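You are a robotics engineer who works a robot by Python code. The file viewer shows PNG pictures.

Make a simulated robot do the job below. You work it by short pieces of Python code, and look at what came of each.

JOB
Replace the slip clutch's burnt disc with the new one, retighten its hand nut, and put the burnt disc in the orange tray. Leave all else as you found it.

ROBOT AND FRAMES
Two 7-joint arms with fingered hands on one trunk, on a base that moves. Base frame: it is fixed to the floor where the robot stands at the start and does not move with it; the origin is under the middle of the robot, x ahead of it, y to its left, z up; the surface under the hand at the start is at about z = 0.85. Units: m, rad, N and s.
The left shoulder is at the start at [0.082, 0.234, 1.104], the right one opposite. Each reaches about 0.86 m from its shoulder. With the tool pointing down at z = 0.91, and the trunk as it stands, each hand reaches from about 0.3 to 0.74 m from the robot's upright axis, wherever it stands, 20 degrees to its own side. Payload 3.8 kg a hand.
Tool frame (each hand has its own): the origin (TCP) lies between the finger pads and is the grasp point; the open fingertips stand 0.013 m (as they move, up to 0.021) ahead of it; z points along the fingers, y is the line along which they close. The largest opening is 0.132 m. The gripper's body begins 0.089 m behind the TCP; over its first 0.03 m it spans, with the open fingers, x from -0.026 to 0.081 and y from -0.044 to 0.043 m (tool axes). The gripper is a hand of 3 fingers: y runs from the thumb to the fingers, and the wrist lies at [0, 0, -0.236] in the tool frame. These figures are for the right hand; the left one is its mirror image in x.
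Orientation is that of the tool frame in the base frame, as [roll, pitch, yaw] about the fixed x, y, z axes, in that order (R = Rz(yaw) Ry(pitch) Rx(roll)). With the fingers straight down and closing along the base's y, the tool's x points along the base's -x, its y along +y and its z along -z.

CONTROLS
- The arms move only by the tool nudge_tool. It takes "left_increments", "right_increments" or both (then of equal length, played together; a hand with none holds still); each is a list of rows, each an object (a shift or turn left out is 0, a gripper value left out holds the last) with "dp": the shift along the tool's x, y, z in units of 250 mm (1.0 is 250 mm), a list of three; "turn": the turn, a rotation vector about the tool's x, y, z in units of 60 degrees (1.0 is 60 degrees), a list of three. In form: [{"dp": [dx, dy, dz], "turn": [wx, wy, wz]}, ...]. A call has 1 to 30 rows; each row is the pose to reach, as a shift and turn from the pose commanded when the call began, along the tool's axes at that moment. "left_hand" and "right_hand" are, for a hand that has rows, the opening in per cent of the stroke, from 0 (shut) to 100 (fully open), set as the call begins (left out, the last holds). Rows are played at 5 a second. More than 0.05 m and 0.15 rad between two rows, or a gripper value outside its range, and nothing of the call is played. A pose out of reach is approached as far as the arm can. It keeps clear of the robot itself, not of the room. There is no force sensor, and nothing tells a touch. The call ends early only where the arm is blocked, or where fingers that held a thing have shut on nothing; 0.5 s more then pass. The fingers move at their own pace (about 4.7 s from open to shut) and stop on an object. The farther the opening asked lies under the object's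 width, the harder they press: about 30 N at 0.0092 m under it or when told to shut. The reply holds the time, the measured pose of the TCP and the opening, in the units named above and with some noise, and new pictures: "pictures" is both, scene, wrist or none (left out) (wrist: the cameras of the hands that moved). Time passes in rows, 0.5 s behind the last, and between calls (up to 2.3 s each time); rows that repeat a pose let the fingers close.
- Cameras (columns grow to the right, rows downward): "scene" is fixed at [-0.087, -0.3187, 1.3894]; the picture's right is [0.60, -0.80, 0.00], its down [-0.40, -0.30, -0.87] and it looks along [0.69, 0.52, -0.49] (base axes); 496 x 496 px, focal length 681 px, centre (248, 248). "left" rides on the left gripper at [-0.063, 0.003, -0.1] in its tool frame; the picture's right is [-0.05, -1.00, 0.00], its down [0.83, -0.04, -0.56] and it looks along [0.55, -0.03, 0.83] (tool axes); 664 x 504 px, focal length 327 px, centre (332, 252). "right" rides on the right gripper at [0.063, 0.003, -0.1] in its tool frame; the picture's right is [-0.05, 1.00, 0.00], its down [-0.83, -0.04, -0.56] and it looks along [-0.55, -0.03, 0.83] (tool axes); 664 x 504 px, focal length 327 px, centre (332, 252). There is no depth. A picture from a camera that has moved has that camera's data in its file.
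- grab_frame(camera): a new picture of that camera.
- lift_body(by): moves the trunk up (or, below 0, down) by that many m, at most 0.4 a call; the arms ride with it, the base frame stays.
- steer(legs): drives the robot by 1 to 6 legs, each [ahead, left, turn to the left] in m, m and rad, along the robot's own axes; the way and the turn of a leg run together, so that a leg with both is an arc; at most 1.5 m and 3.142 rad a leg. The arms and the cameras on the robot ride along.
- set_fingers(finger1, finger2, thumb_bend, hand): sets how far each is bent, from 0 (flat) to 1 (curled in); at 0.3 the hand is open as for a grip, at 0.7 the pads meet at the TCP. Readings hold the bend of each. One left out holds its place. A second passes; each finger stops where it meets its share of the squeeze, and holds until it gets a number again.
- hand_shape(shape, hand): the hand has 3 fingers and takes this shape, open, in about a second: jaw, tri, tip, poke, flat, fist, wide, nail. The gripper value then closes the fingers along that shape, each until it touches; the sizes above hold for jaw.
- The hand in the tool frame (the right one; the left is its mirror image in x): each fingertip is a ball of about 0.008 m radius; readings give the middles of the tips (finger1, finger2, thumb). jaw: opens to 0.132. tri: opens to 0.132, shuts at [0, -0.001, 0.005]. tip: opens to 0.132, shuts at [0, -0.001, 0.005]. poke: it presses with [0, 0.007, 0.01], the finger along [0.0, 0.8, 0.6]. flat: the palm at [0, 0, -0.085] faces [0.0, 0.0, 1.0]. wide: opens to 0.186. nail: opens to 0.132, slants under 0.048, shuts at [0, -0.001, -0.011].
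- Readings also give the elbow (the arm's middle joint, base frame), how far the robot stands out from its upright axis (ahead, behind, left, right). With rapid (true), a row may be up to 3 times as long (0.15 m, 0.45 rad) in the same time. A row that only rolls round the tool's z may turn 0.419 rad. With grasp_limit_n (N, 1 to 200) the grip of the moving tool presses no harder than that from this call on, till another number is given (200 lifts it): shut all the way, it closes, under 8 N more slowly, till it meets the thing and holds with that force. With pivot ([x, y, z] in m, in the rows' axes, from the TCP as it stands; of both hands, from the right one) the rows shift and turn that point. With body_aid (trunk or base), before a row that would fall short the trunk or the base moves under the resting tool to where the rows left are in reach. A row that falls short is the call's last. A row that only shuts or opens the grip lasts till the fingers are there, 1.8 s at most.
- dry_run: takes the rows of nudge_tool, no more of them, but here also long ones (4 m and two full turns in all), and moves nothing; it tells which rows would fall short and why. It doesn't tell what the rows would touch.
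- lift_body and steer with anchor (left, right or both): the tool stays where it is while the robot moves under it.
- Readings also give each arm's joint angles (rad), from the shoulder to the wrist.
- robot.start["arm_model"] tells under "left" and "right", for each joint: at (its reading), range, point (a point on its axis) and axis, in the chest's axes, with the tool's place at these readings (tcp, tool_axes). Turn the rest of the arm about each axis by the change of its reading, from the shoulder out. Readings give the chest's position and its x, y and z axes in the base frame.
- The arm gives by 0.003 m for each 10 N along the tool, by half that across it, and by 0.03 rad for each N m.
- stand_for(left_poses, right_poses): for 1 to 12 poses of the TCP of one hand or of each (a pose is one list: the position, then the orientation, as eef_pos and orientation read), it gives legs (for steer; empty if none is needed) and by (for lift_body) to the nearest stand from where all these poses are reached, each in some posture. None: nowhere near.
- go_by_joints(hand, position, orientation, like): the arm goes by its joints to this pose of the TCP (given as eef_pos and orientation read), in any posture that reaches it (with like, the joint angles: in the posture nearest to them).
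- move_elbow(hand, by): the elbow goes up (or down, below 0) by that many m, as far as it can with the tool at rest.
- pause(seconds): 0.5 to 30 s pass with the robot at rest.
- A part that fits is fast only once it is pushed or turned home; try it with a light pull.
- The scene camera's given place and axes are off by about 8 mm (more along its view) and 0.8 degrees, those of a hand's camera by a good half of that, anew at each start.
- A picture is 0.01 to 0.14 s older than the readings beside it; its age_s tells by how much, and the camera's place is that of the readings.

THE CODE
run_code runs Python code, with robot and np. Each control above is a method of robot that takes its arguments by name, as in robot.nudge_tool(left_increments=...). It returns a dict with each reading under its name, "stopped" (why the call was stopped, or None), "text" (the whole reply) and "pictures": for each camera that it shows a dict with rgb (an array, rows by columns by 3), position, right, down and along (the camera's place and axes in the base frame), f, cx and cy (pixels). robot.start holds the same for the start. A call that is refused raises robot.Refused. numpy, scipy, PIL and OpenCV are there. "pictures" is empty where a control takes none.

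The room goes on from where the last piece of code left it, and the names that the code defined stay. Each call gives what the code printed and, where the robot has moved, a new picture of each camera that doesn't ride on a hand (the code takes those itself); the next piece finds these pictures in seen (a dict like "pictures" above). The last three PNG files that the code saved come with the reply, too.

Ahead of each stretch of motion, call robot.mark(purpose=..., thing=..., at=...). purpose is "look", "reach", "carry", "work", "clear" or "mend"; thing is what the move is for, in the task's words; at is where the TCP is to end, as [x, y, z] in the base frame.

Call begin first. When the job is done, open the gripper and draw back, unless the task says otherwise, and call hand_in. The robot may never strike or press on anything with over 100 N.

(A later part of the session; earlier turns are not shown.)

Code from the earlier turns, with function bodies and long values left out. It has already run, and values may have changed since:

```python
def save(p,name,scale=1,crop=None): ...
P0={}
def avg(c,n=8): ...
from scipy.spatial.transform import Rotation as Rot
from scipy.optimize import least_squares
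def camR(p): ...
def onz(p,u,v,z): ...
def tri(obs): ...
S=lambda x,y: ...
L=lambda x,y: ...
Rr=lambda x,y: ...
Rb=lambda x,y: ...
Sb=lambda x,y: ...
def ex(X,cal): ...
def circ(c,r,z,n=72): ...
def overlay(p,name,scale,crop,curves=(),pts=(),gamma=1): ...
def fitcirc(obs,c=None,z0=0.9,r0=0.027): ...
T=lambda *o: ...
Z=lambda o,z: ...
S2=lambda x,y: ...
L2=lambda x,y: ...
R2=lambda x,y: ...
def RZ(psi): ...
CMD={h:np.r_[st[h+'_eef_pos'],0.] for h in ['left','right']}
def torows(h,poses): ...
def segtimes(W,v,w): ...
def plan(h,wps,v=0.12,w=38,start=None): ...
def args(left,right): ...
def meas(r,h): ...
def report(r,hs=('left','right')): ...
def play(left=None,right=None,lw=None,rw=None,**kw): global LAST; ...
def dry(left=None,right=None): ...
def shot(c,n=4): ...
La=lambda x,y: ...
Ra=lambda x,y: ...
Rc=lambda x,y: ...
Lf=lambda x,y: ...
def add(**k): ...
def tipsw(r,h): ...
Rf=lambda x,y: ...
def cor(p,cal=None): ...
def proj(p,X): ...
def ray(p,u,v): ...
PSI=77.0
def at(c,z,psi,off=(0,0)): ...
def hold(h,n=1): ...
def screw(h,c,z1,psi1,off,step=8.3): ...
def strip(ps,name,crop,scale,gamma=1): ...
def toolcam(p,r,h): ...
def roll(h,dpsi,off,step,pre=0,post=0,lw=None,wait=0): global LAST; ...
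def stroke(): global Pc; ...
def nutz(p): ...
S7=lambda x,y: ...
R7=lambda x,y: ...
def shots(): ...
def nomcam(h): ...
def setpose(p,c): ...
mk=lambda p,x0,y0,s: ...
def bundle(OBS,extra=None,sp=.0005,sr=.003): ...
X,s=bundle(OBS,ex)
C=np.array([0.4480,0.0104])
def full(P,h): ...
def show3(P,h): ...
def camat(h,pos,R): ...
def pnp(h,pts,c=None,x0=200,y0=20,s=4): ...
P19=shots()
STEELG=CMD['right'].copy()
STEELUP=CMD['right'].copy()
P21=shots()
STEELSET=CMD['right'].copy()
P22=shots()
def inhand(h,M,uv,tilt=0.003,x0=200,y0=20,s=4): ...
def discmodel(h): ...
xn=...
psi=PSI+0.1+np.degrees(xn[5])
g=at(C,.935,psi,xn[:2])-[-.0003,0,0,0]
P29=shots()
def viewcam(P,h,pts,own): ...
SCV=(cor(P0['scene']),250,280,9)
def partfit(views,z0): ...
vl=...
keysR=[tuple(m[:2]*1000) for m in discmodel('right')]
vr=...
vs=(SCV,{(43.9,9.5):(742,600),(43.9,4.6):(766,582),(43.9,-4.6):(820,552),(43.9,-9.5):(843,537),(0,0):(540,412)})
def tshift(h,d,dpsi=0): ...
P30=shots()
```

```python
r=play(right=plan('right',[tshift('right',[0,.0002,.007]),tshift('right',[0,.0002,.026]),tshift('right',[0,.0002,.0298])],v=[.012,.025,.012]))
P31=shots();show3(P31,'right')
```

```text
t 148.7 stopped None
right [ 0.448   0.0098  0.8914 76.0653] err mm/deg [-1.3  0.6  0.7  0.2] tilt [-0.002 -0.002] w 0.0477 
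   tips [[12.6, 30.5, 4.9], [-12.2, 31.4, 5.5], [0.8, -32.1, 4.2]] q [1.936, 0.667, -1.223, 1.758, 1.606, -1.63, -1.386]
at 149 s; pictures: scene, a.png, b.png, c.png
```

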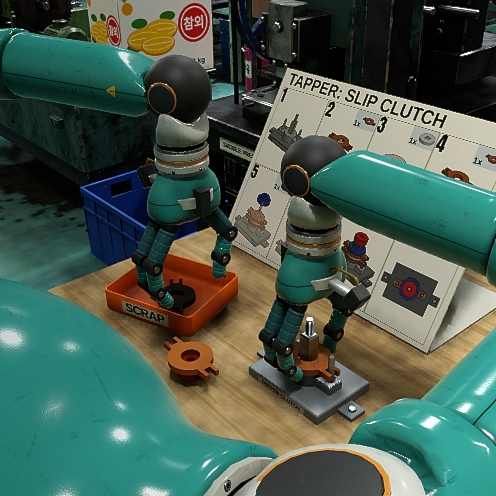

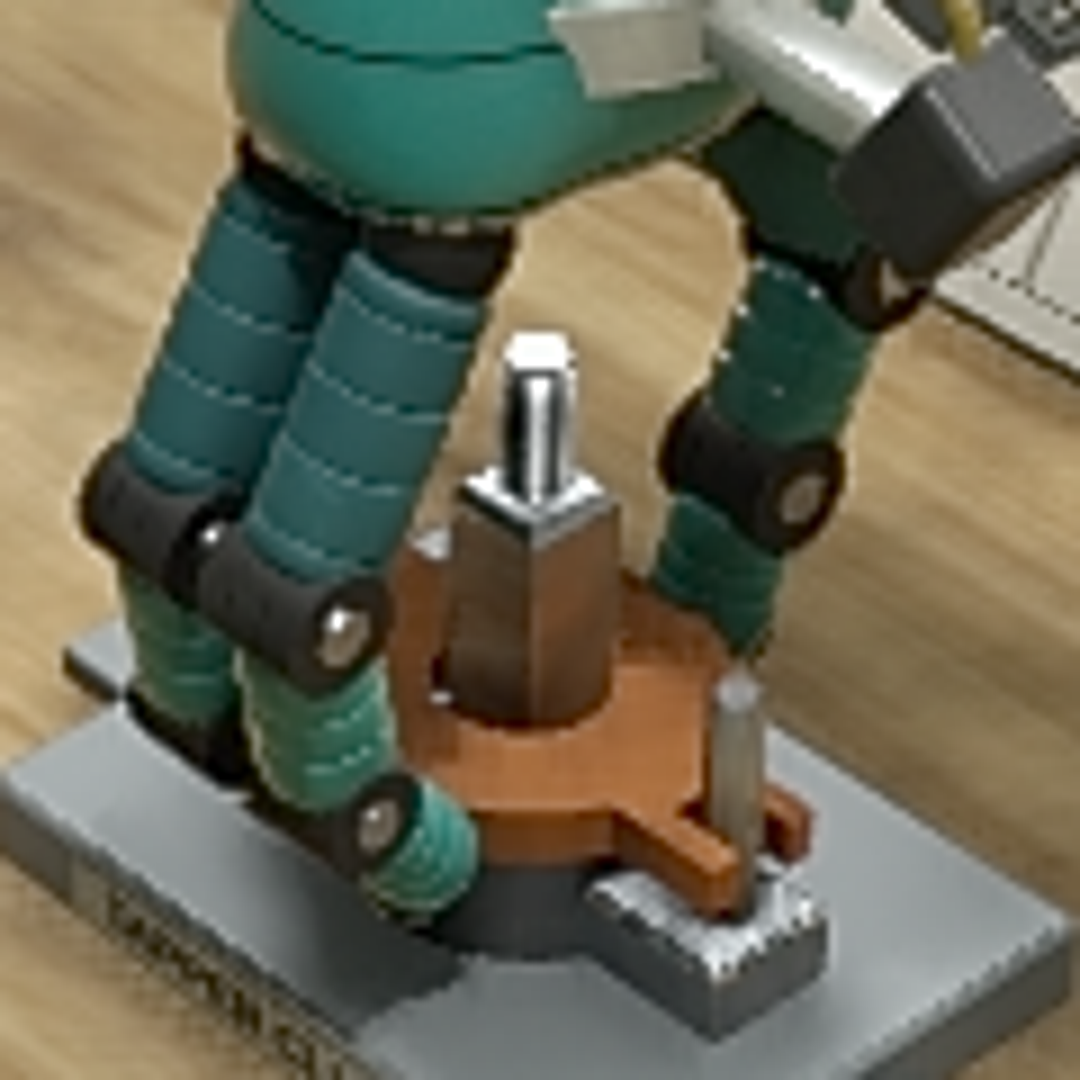

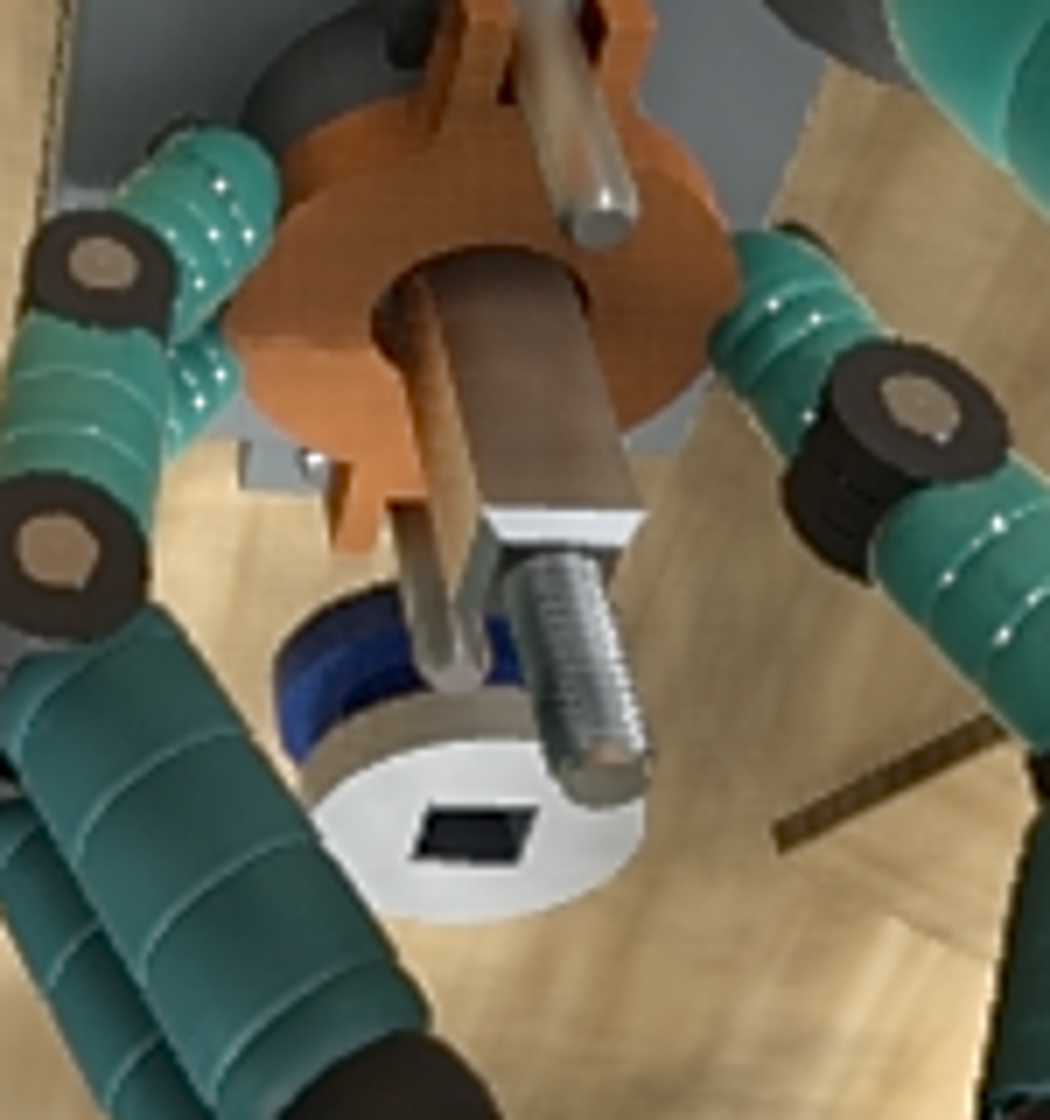

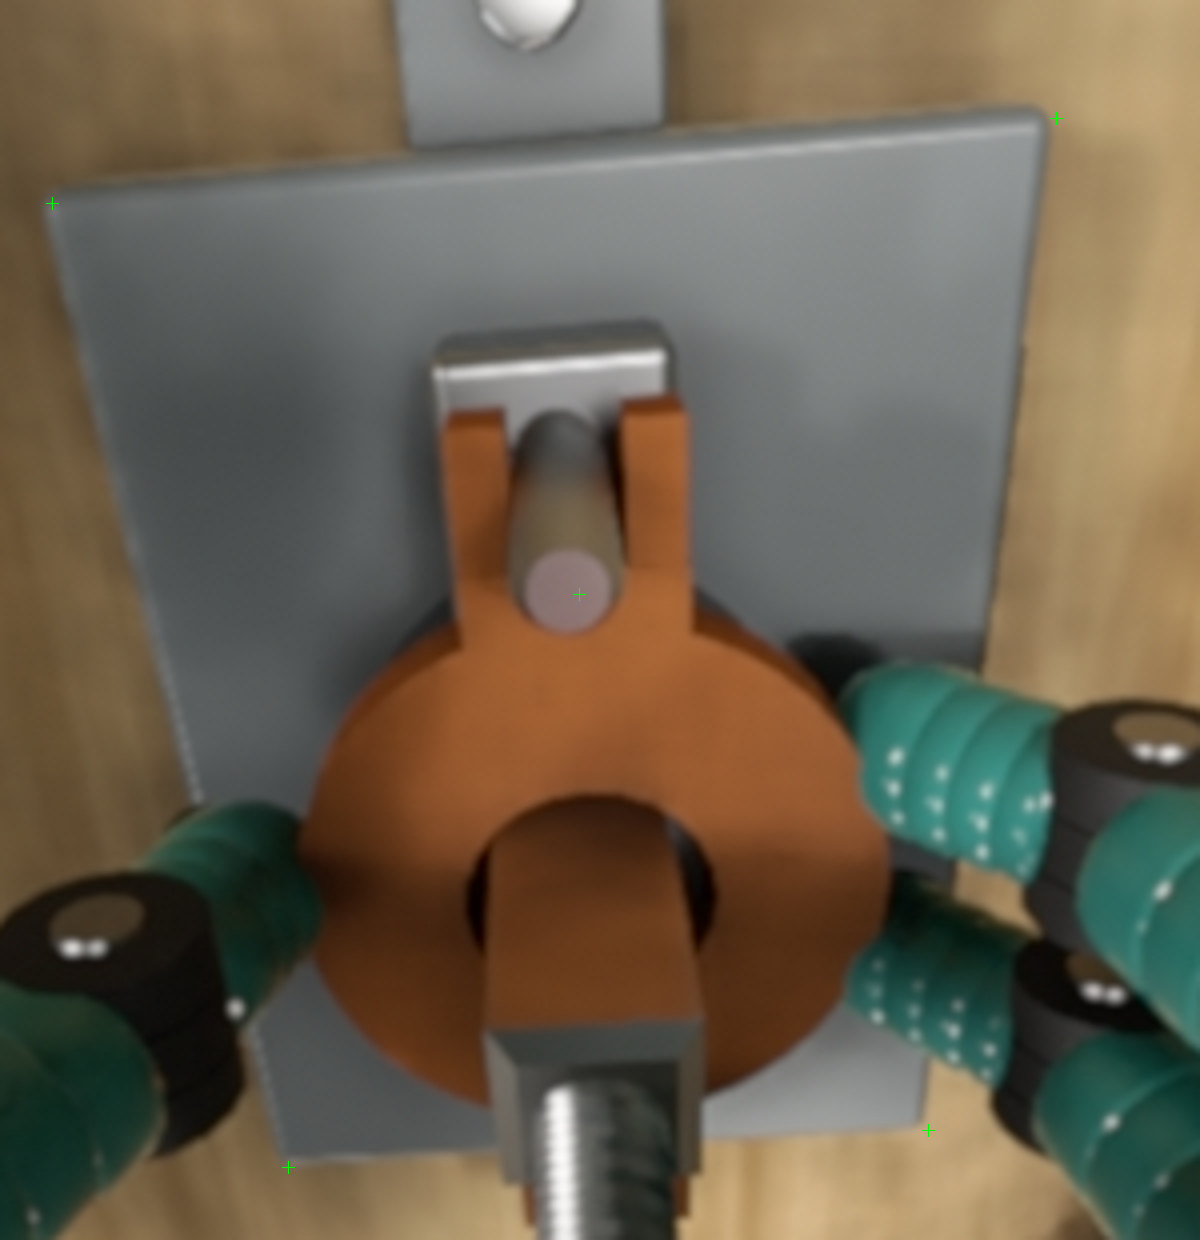

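```python
robot.mark(purpose='clear',thing='new disc',at=list(CMD['right'][:3]))
r=play(right=hold('right'),rw=0.068)
g=STEELSET+[0,0,-.0005,0]
robot.mark(purpose='reach',thing='steel plate',at=list(g[:3]))
r=play(right=plan('right',[[*CMD['right'][:2],.935,PSI],[.441,-.03,.945,PSI],[.444,-.108,.93,PSI],[*g[:2],.905,PSI],g],v=[.07,.1,.13,.1,.05]))
P32=shots();show3(P32,'right')
strip([P21['right'],P22['right'],P32['right']],'c.png',(230,150,460,330),3,.8)
```

```text
t 149.9 stopped None
right [ 0.4482  0.0094  0.8909 76.0653] err mm/deg [-1.1  0.2  0.2  0.2] tilt [-0.002 -0.002] w 0.0676 
   tips [[12.1, 42.0, 5.1], [-11.6, 40.9, 4.5], [-0.4, -43.3, 4.1]] q [1.936, 0.667, -1.223, 1.758, 1.606, -1.63, -1.386]
t 153.2 stopped None
right [ 0.4474 -0.1264  0.8801 77.2114] err mm/deg [ 0.8 -0.6  1.9  0.2] tilt [-0.     0.001] w 0.0676 
   tips [[12.1, 42.0, 5.1], [-11.9, 42.2, 5.5], [-0.4, -43.3, 4.1]] q [1.77, 1.058, -1.154, 2.018, 1.602, -1.611, -1.559]
at 153 s; pictures: scene, a.png, b.png
```

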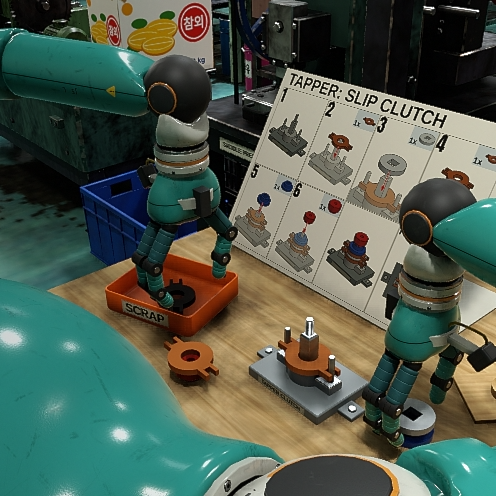

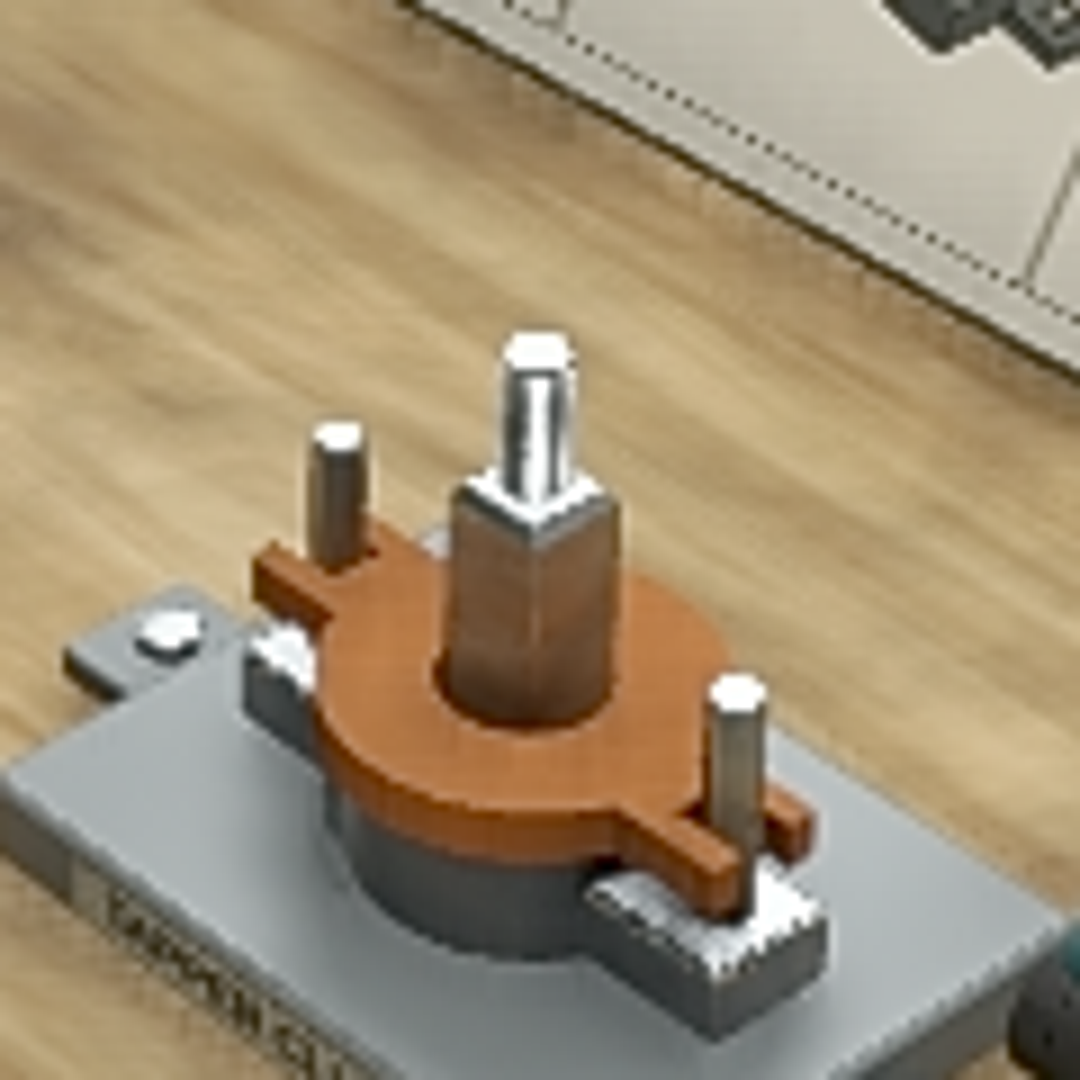

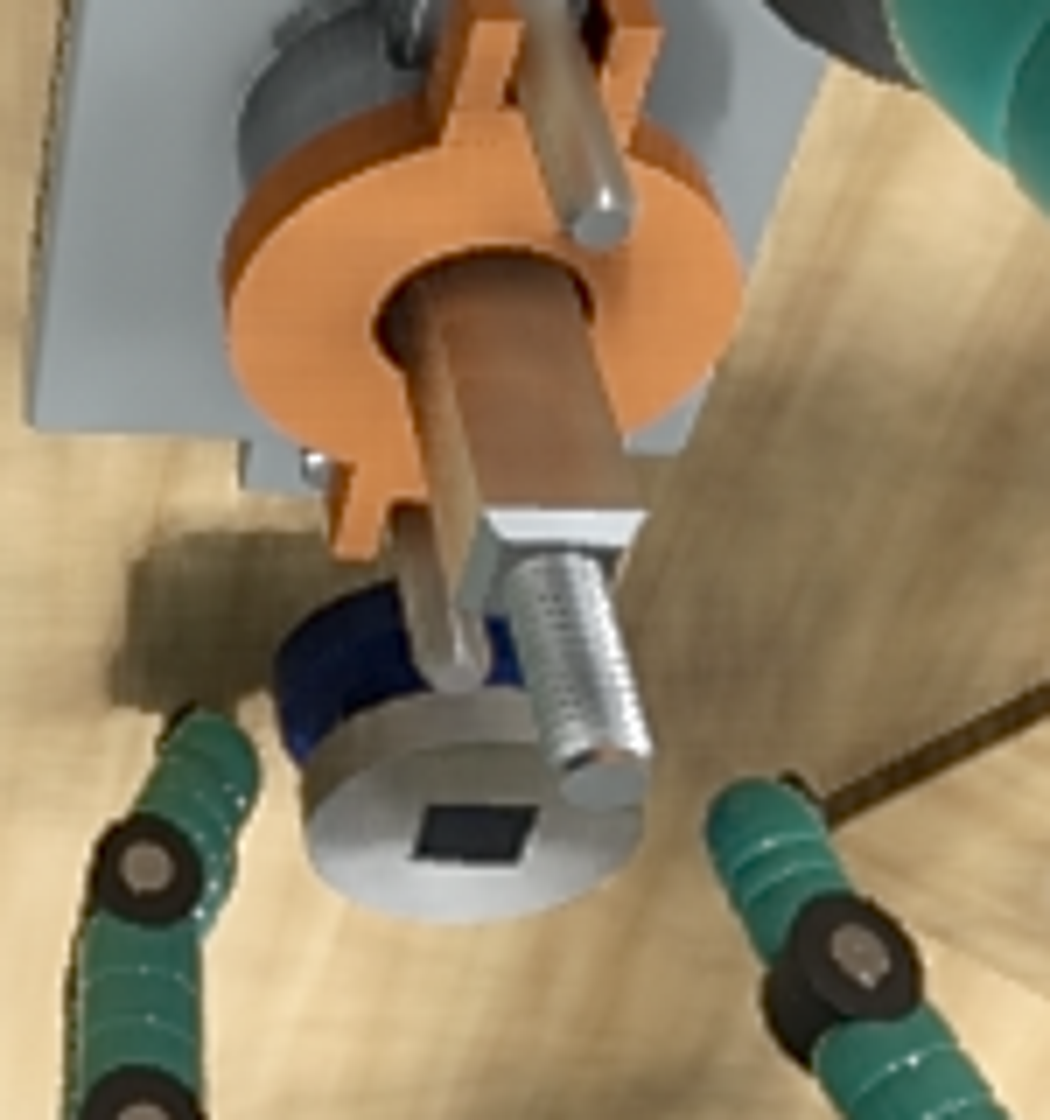

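```python
strip([P21['right'],P32['right']],'c.png',(235,140,460,330),4,.8)
```

```text
at 153 s; pictures: c.png
```

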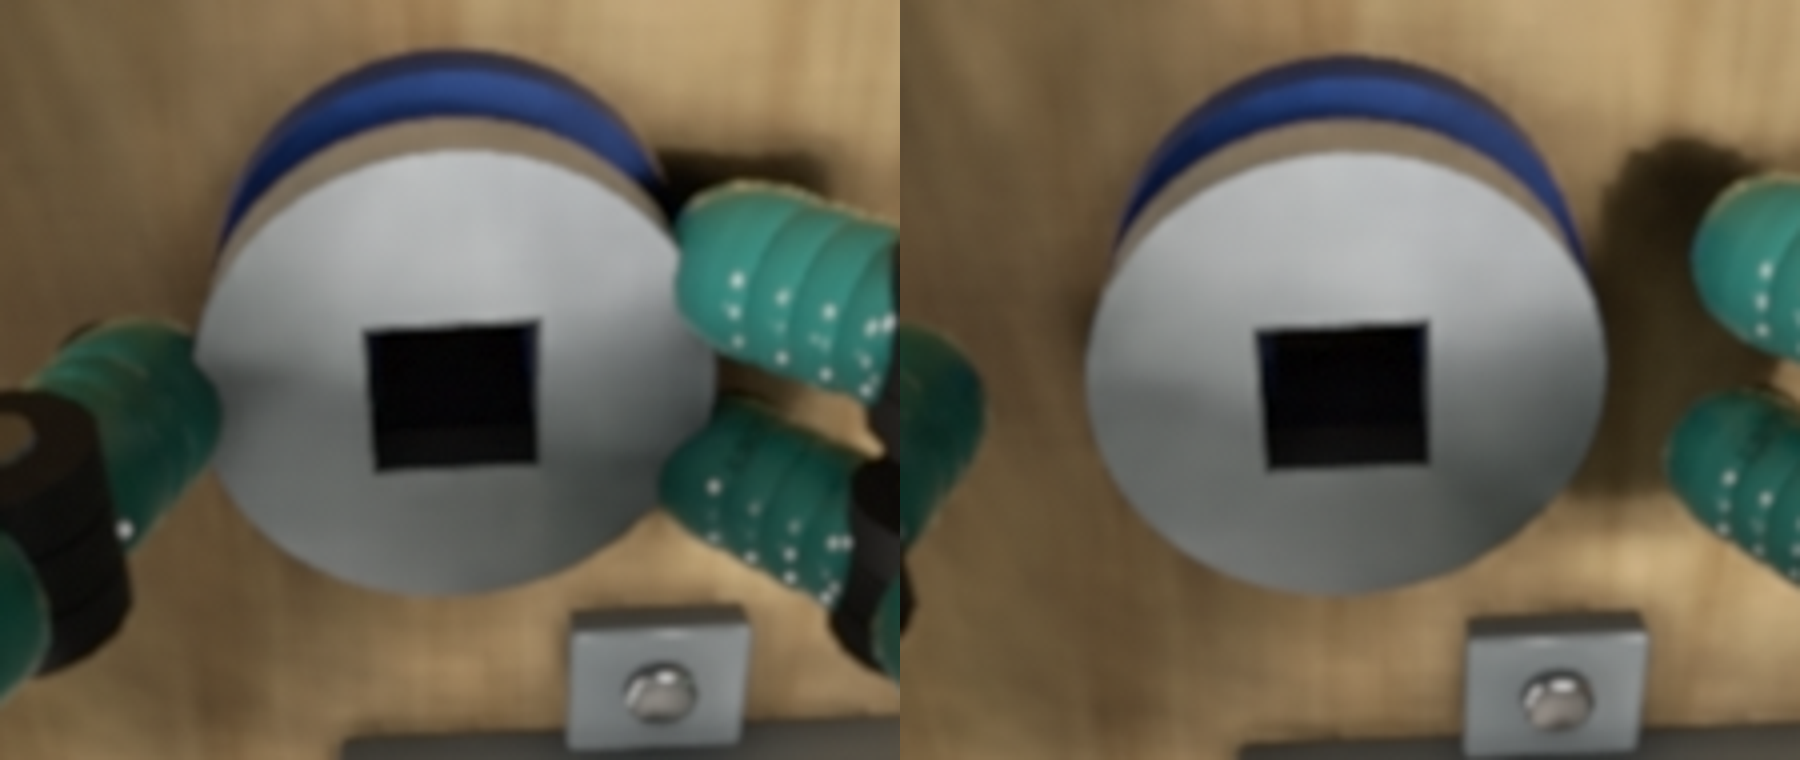

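```python
def darkc(p,box=(315,210,385,270),th=35):
    a=p['rgb'][box[1]:box[3],box[0]:box[2]].max(2)<th;v,u=np.nonzero(a);return np.array([u.mean()+box[0],v.mean()+box[1],a.sum()])
r=play(right=hold('right'),rw=0,grasp_limit_n=18)
p=shot('right');d=darkc(p)-darkc(P21['right']);print(d)
assert np.abs(d[:2]).max()<4
g=STEELUP+[-.0003,0,-.003,0];c0=CMD['right']
robot.mark(purpose='carry',thing='steel plate',at=list(STEELG[:3]))
r=play(right=plan('right',[[*c0[:2],.90,PSI],[.447,-.10,.945,PSI],[.449,-.025,.975,PSI],[*g[:2],.973,PSI],[*g[:2],.958,PSI],g],v=[.05,.11,.12,.08,.04,.03]))
P33=shots();show3(P33,'right')
```

```text
t 154.9 stopped None
right [ 0.4475 -0.1266  0.8799 77.2114] err mm/deg [ 0.9 -0.8  1.7  0.2] tilt [-0.     0.001] w 0.0432 
   tips [[12.1, 29.5, 4.8], [-11.3, 28.7, 4.8], [-0.1, -30.0, 4.7]] q [1.77, 1.059, -1.154, 2.019, 1.602, -1.611, -1.559]
[ -1.6097   0.9529 -10.    ]
t 158.8 stopped None
right [ 0.449   0.0099  0.9362 77.2115] err mm/deg [-0.8 -0.2 -0.3  0.2] tilt [-0.002  0.002] w 0.0433 
   tips [[12.1, 29.5, 4.8], [-11.3, 28.7, 4.8], [-0.1, -30.0, 4.7]] q [2.002, 0.677, -1.176, 1.737, 1.677, -1.689, -1.408]
at 159 s; pictures: scene, a.png, b.png, c.png
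```

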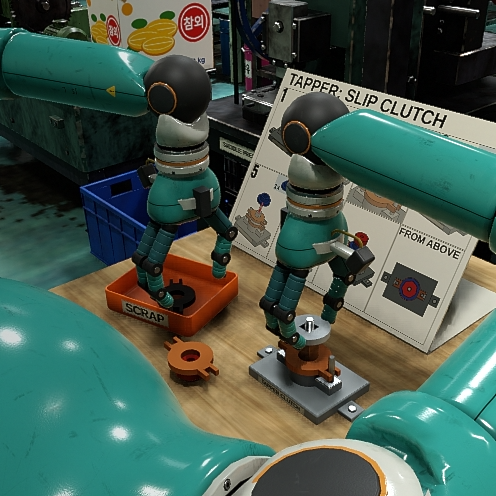

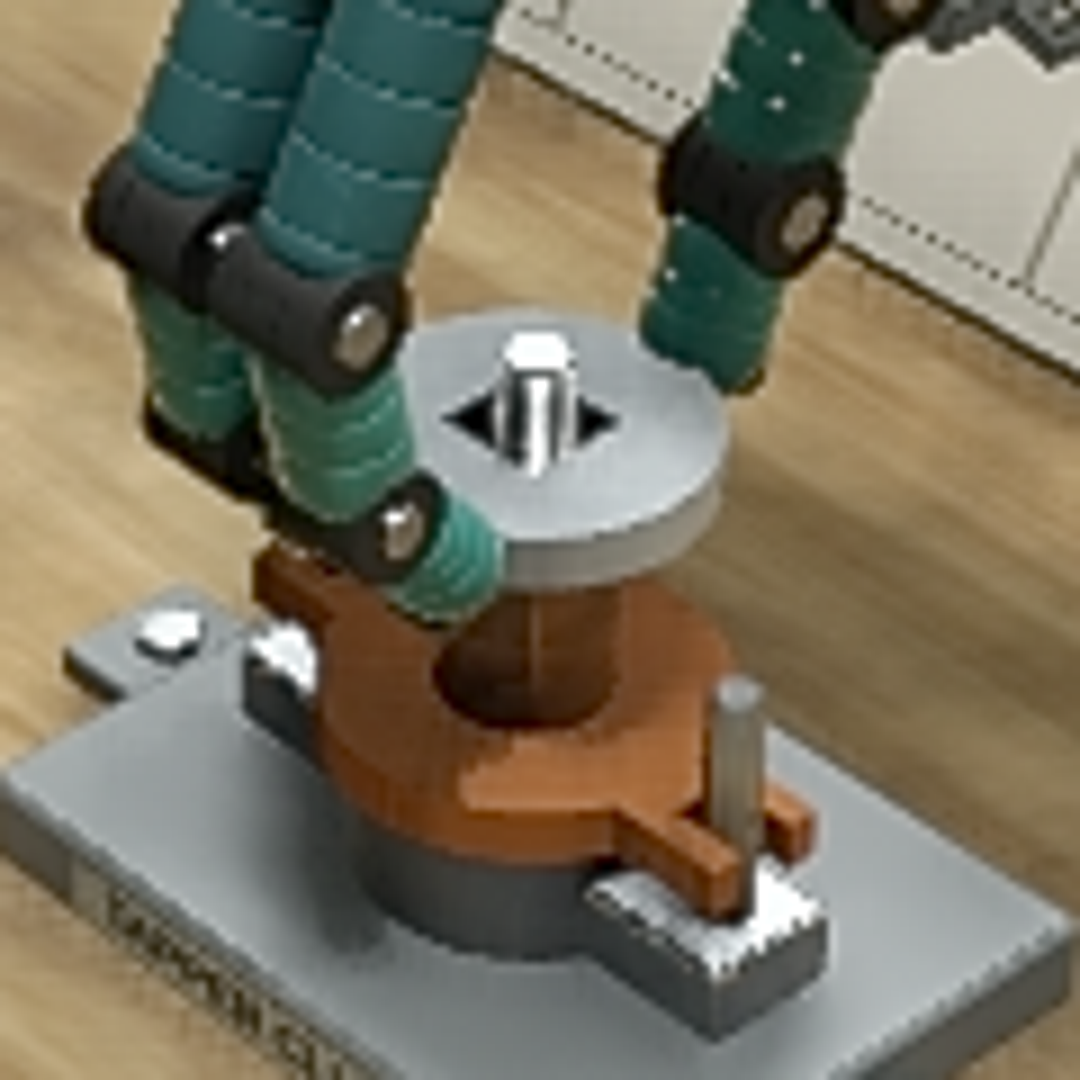

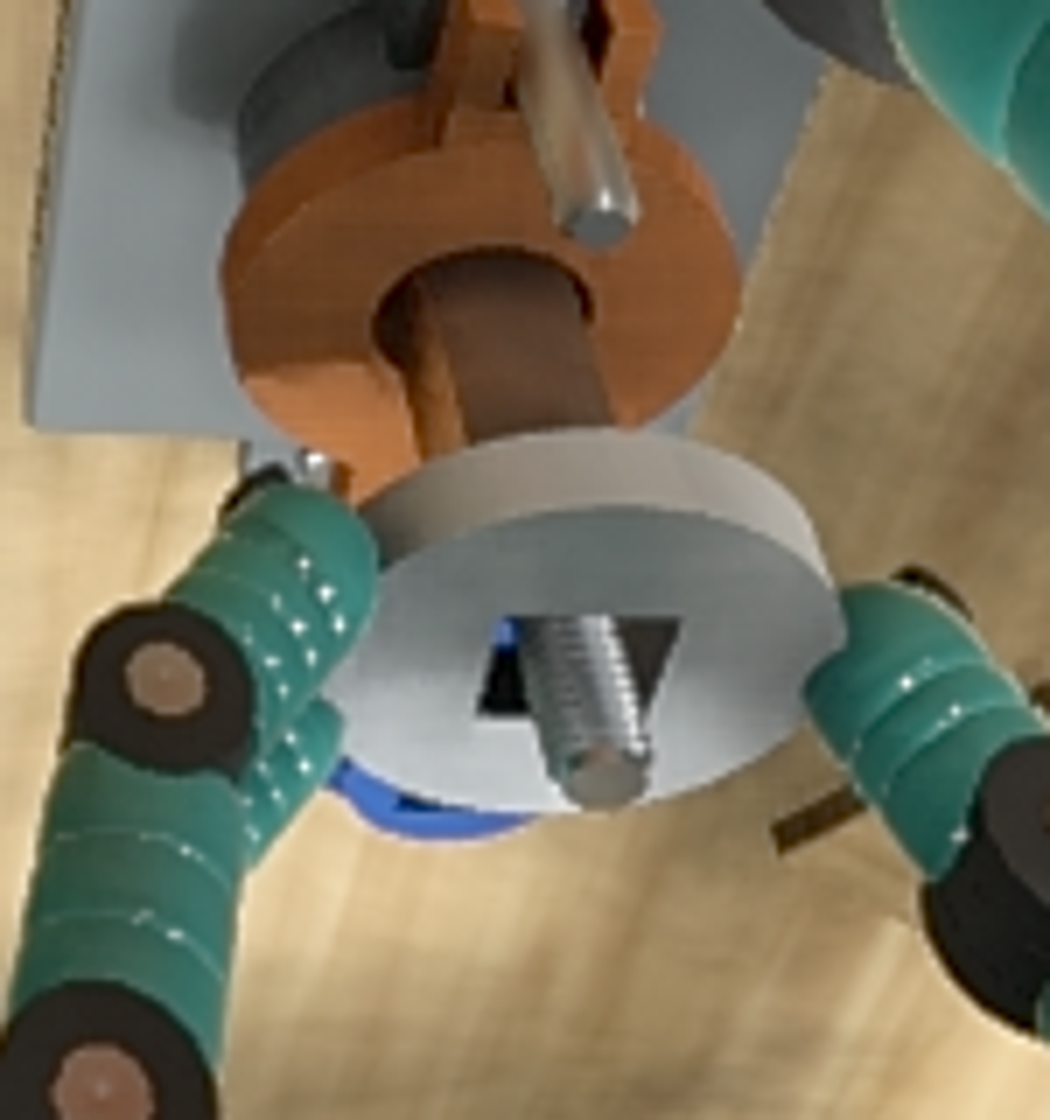

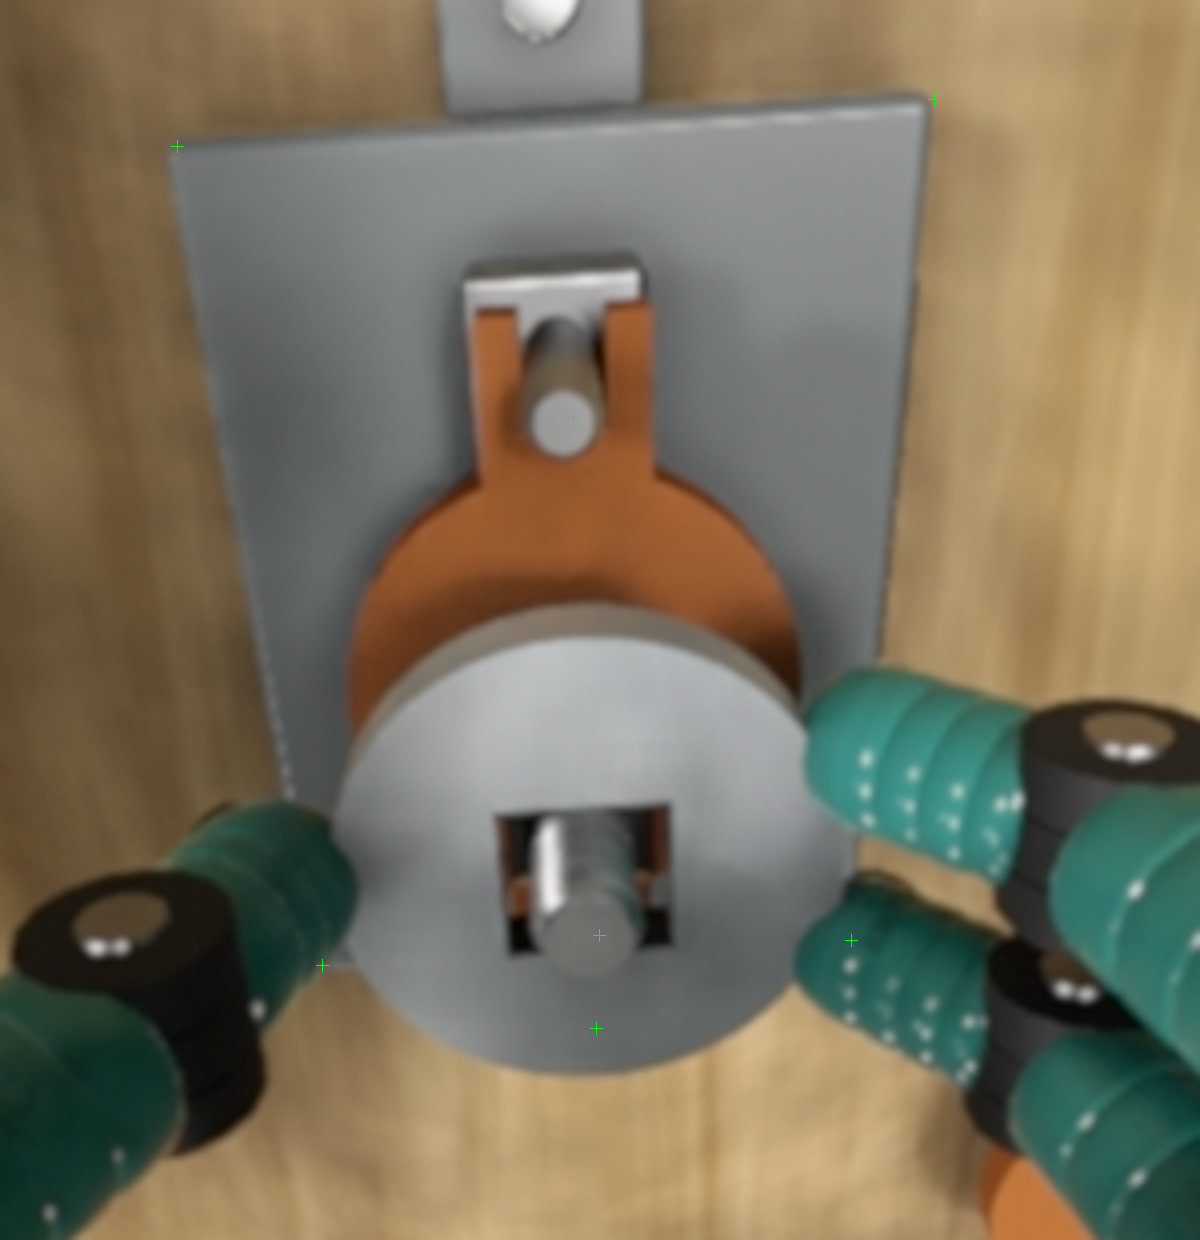

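```python
VL=vl[0];h_=8.55
vl=(VL,{(-h_,h_):(501,613),(-h_,-h_):(683,617),(h_,h_):(473,716)})
vr=(viewcam(P33,'right',dict(rpin=(563,424),stud=(589,939),fr=(168,150),nr=(931,105)),1),{(h_,-h_):(494,813),(h_,h_):(672,801),(-h_,-h_):(508,957),(-h_,h_):(673,946)})
vs=(SCV,{(-h_,h_):(441,418),(h_,-h_):(622,421),(h_,h_):(533,478)})
for v in ([vl,vr],[vs,vr],[vl,vr,vs]): x=partfit(v,.935)
print('shaft');x=partfit([(VL,{(-8,8):(483,509),(-8,-8):(645,513)}),(viewcam(P19,'right',dict(rpin=(583,544),fr=(93,183),nr=(1029,122),fl=(292,1107),nl=(900,1078),stud=(619,1227)),1),{(8,-8):(501,946),(8,8):(700,936),(-8,8):(695,1085)})],.922)
```

```text
true-cmd mm [-0.7  0.4 -0.4] rot deg [-0.05 -0.03  0.07] res [ 0.2 -0.4 -0.1  0.6  0.6 -0.1 -0.8 -0.3]
part off axis (tool axes) mm [-0.86  0.15] top z 0.9344 rot deg [ 0.25  1.08 -1.4 ] rms 0.42
part off axis (tool axes) mm [-1.22  0.13] top z 0.9339 rot deg [ 0.31  1.3  -1.25] rms 0.34
part off axis (tool axes) mm [-0.87  0.16] top z 0.9344 rot deg [ 0.27  0.98 -1.39] rms 0.38
shaft
true-cmd mm [-0.8 -0.5 -0.3] rot deg [ 0.17 -0.04 -0.14] res [ 0.  -0.5  0.9 -0.4 -1.  -0.1  0.1 -0.1 -0.1  0.3  0.1  0.7]
part off axis (tool axes) mm [ 0.18 -0.15] top z 0.9224 rot deg [ 0.2   0.97 -0.01] rms 0.21
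at 159 s; pictures: none, as the robot has not moved
```

```python
r=play(right=plan('right',[tshift('right',[.0009,-.0002,.0015],-1.0),tshift('right',[.0009,-.0002,.009],-1.0)],v=[.005,.009]))
P34=shots();show3(P34,'right')
```

```text
t 160.6 stopped None
right [ 0.449   0.0084  0.9281 75.8362] err mm/deg [-0.8 -0.8  0.6 -0.2] tilt [0.001 0.001] w 0.0433 
   tips [[12.1, 29.5, 4.8], [-11.3, 28.7, 4.8], [-0.1, -30.0, 4.7]] q [1.986, 0.679, -1.183, 1.744, 1.663, -1.679, -1.388]
at 161 s; pictures: scene, a.png, b.png, c.png
```

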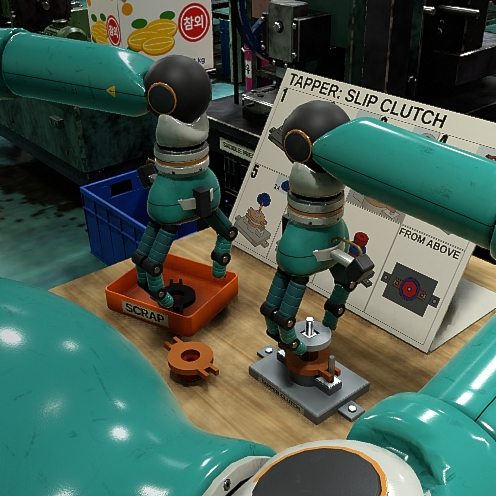

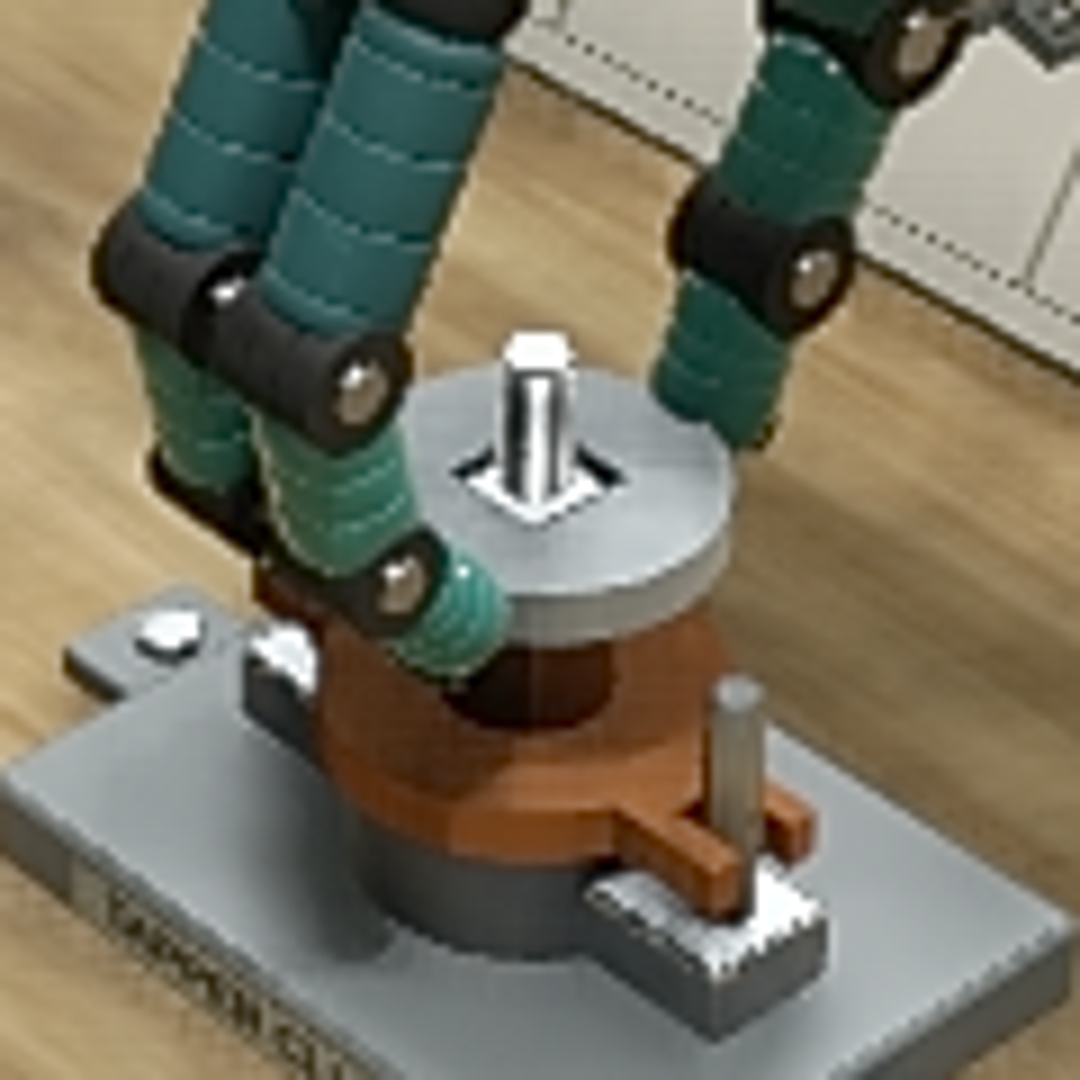

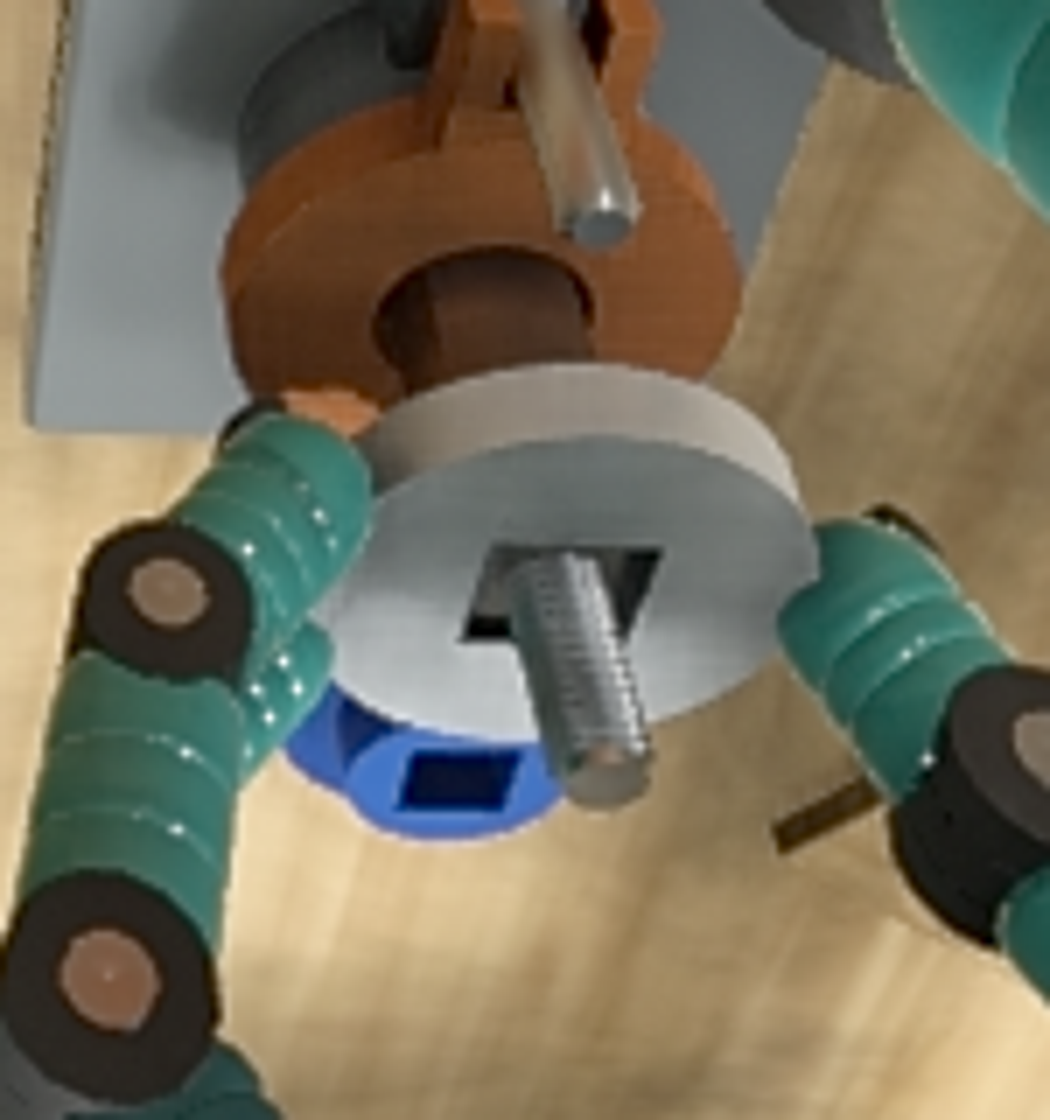

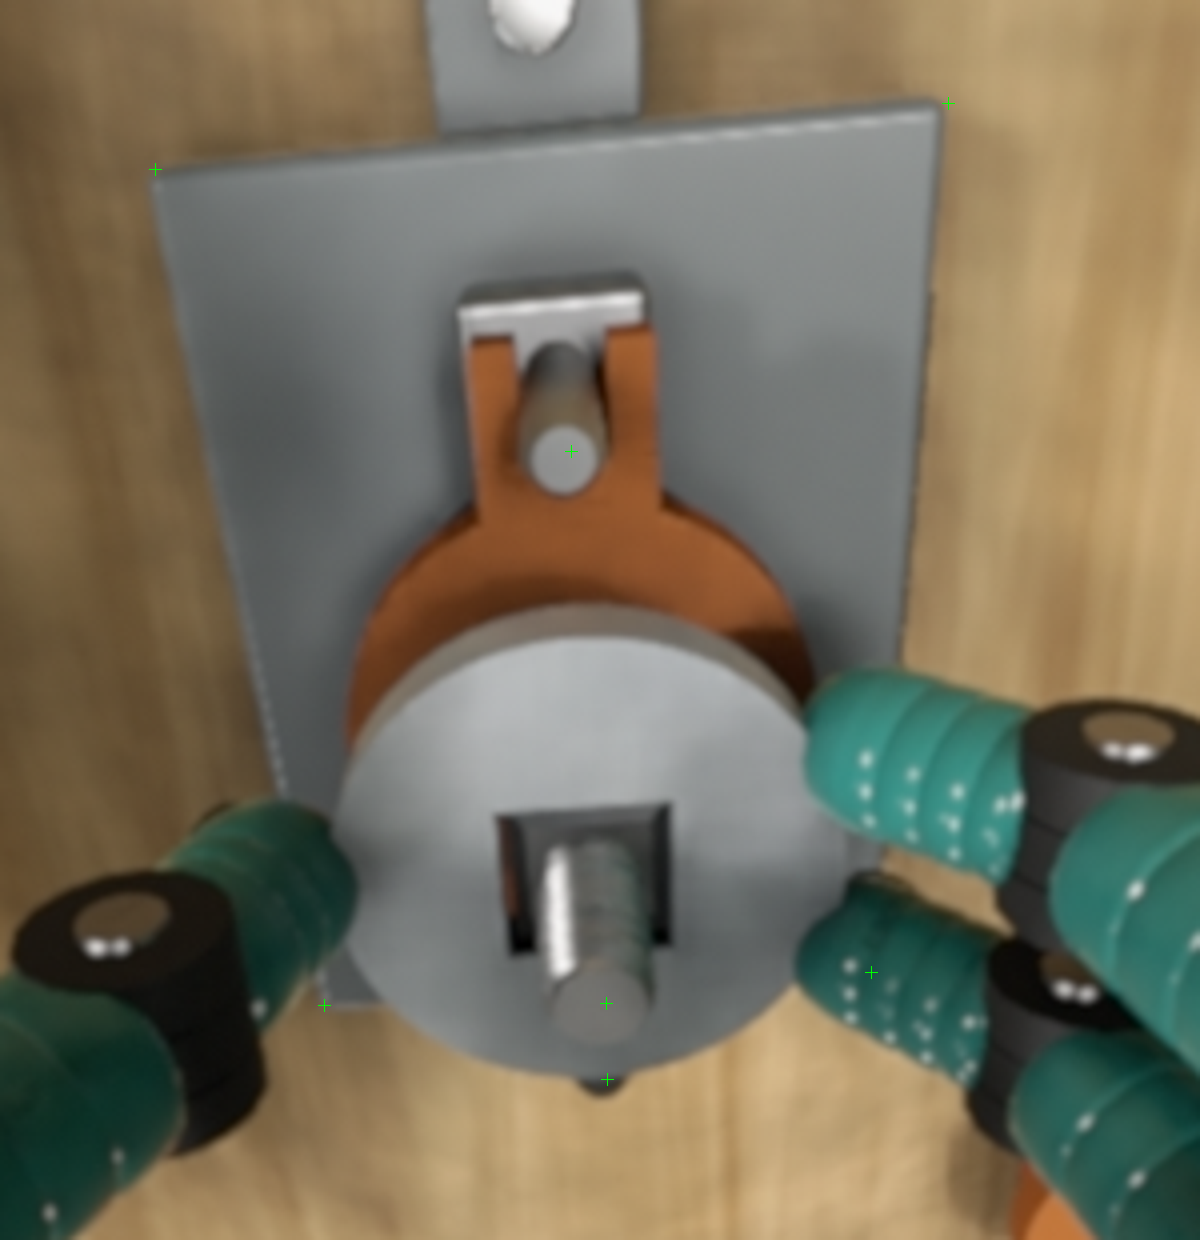

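```python
r=play(right=plan('right',[tshift('right',[0,.0002,.021]),tshift('right',[0,.0002,.0253])],v=[.022,.012]))
P35=shots();show3(P35,'right')
```

```text
t 162.5 stopped None
right [ 0.4488  0.0085  0.9027 75.8364] err mm/deg [-0.8 -0.7  0.5 -0.2] tilt [-0.001  0.001] w 0.0433 
   tips [[12.1, 29.5, 4.8], [-11.3, 28.7, 4.8], [-0.1, -30.0, 4.7]] q [1.946, 0.672, -1.206, 1.758, 1.62, -1.649, -1.382]
at 163 s; pictures: scene, a.png, b.png, c.png
```

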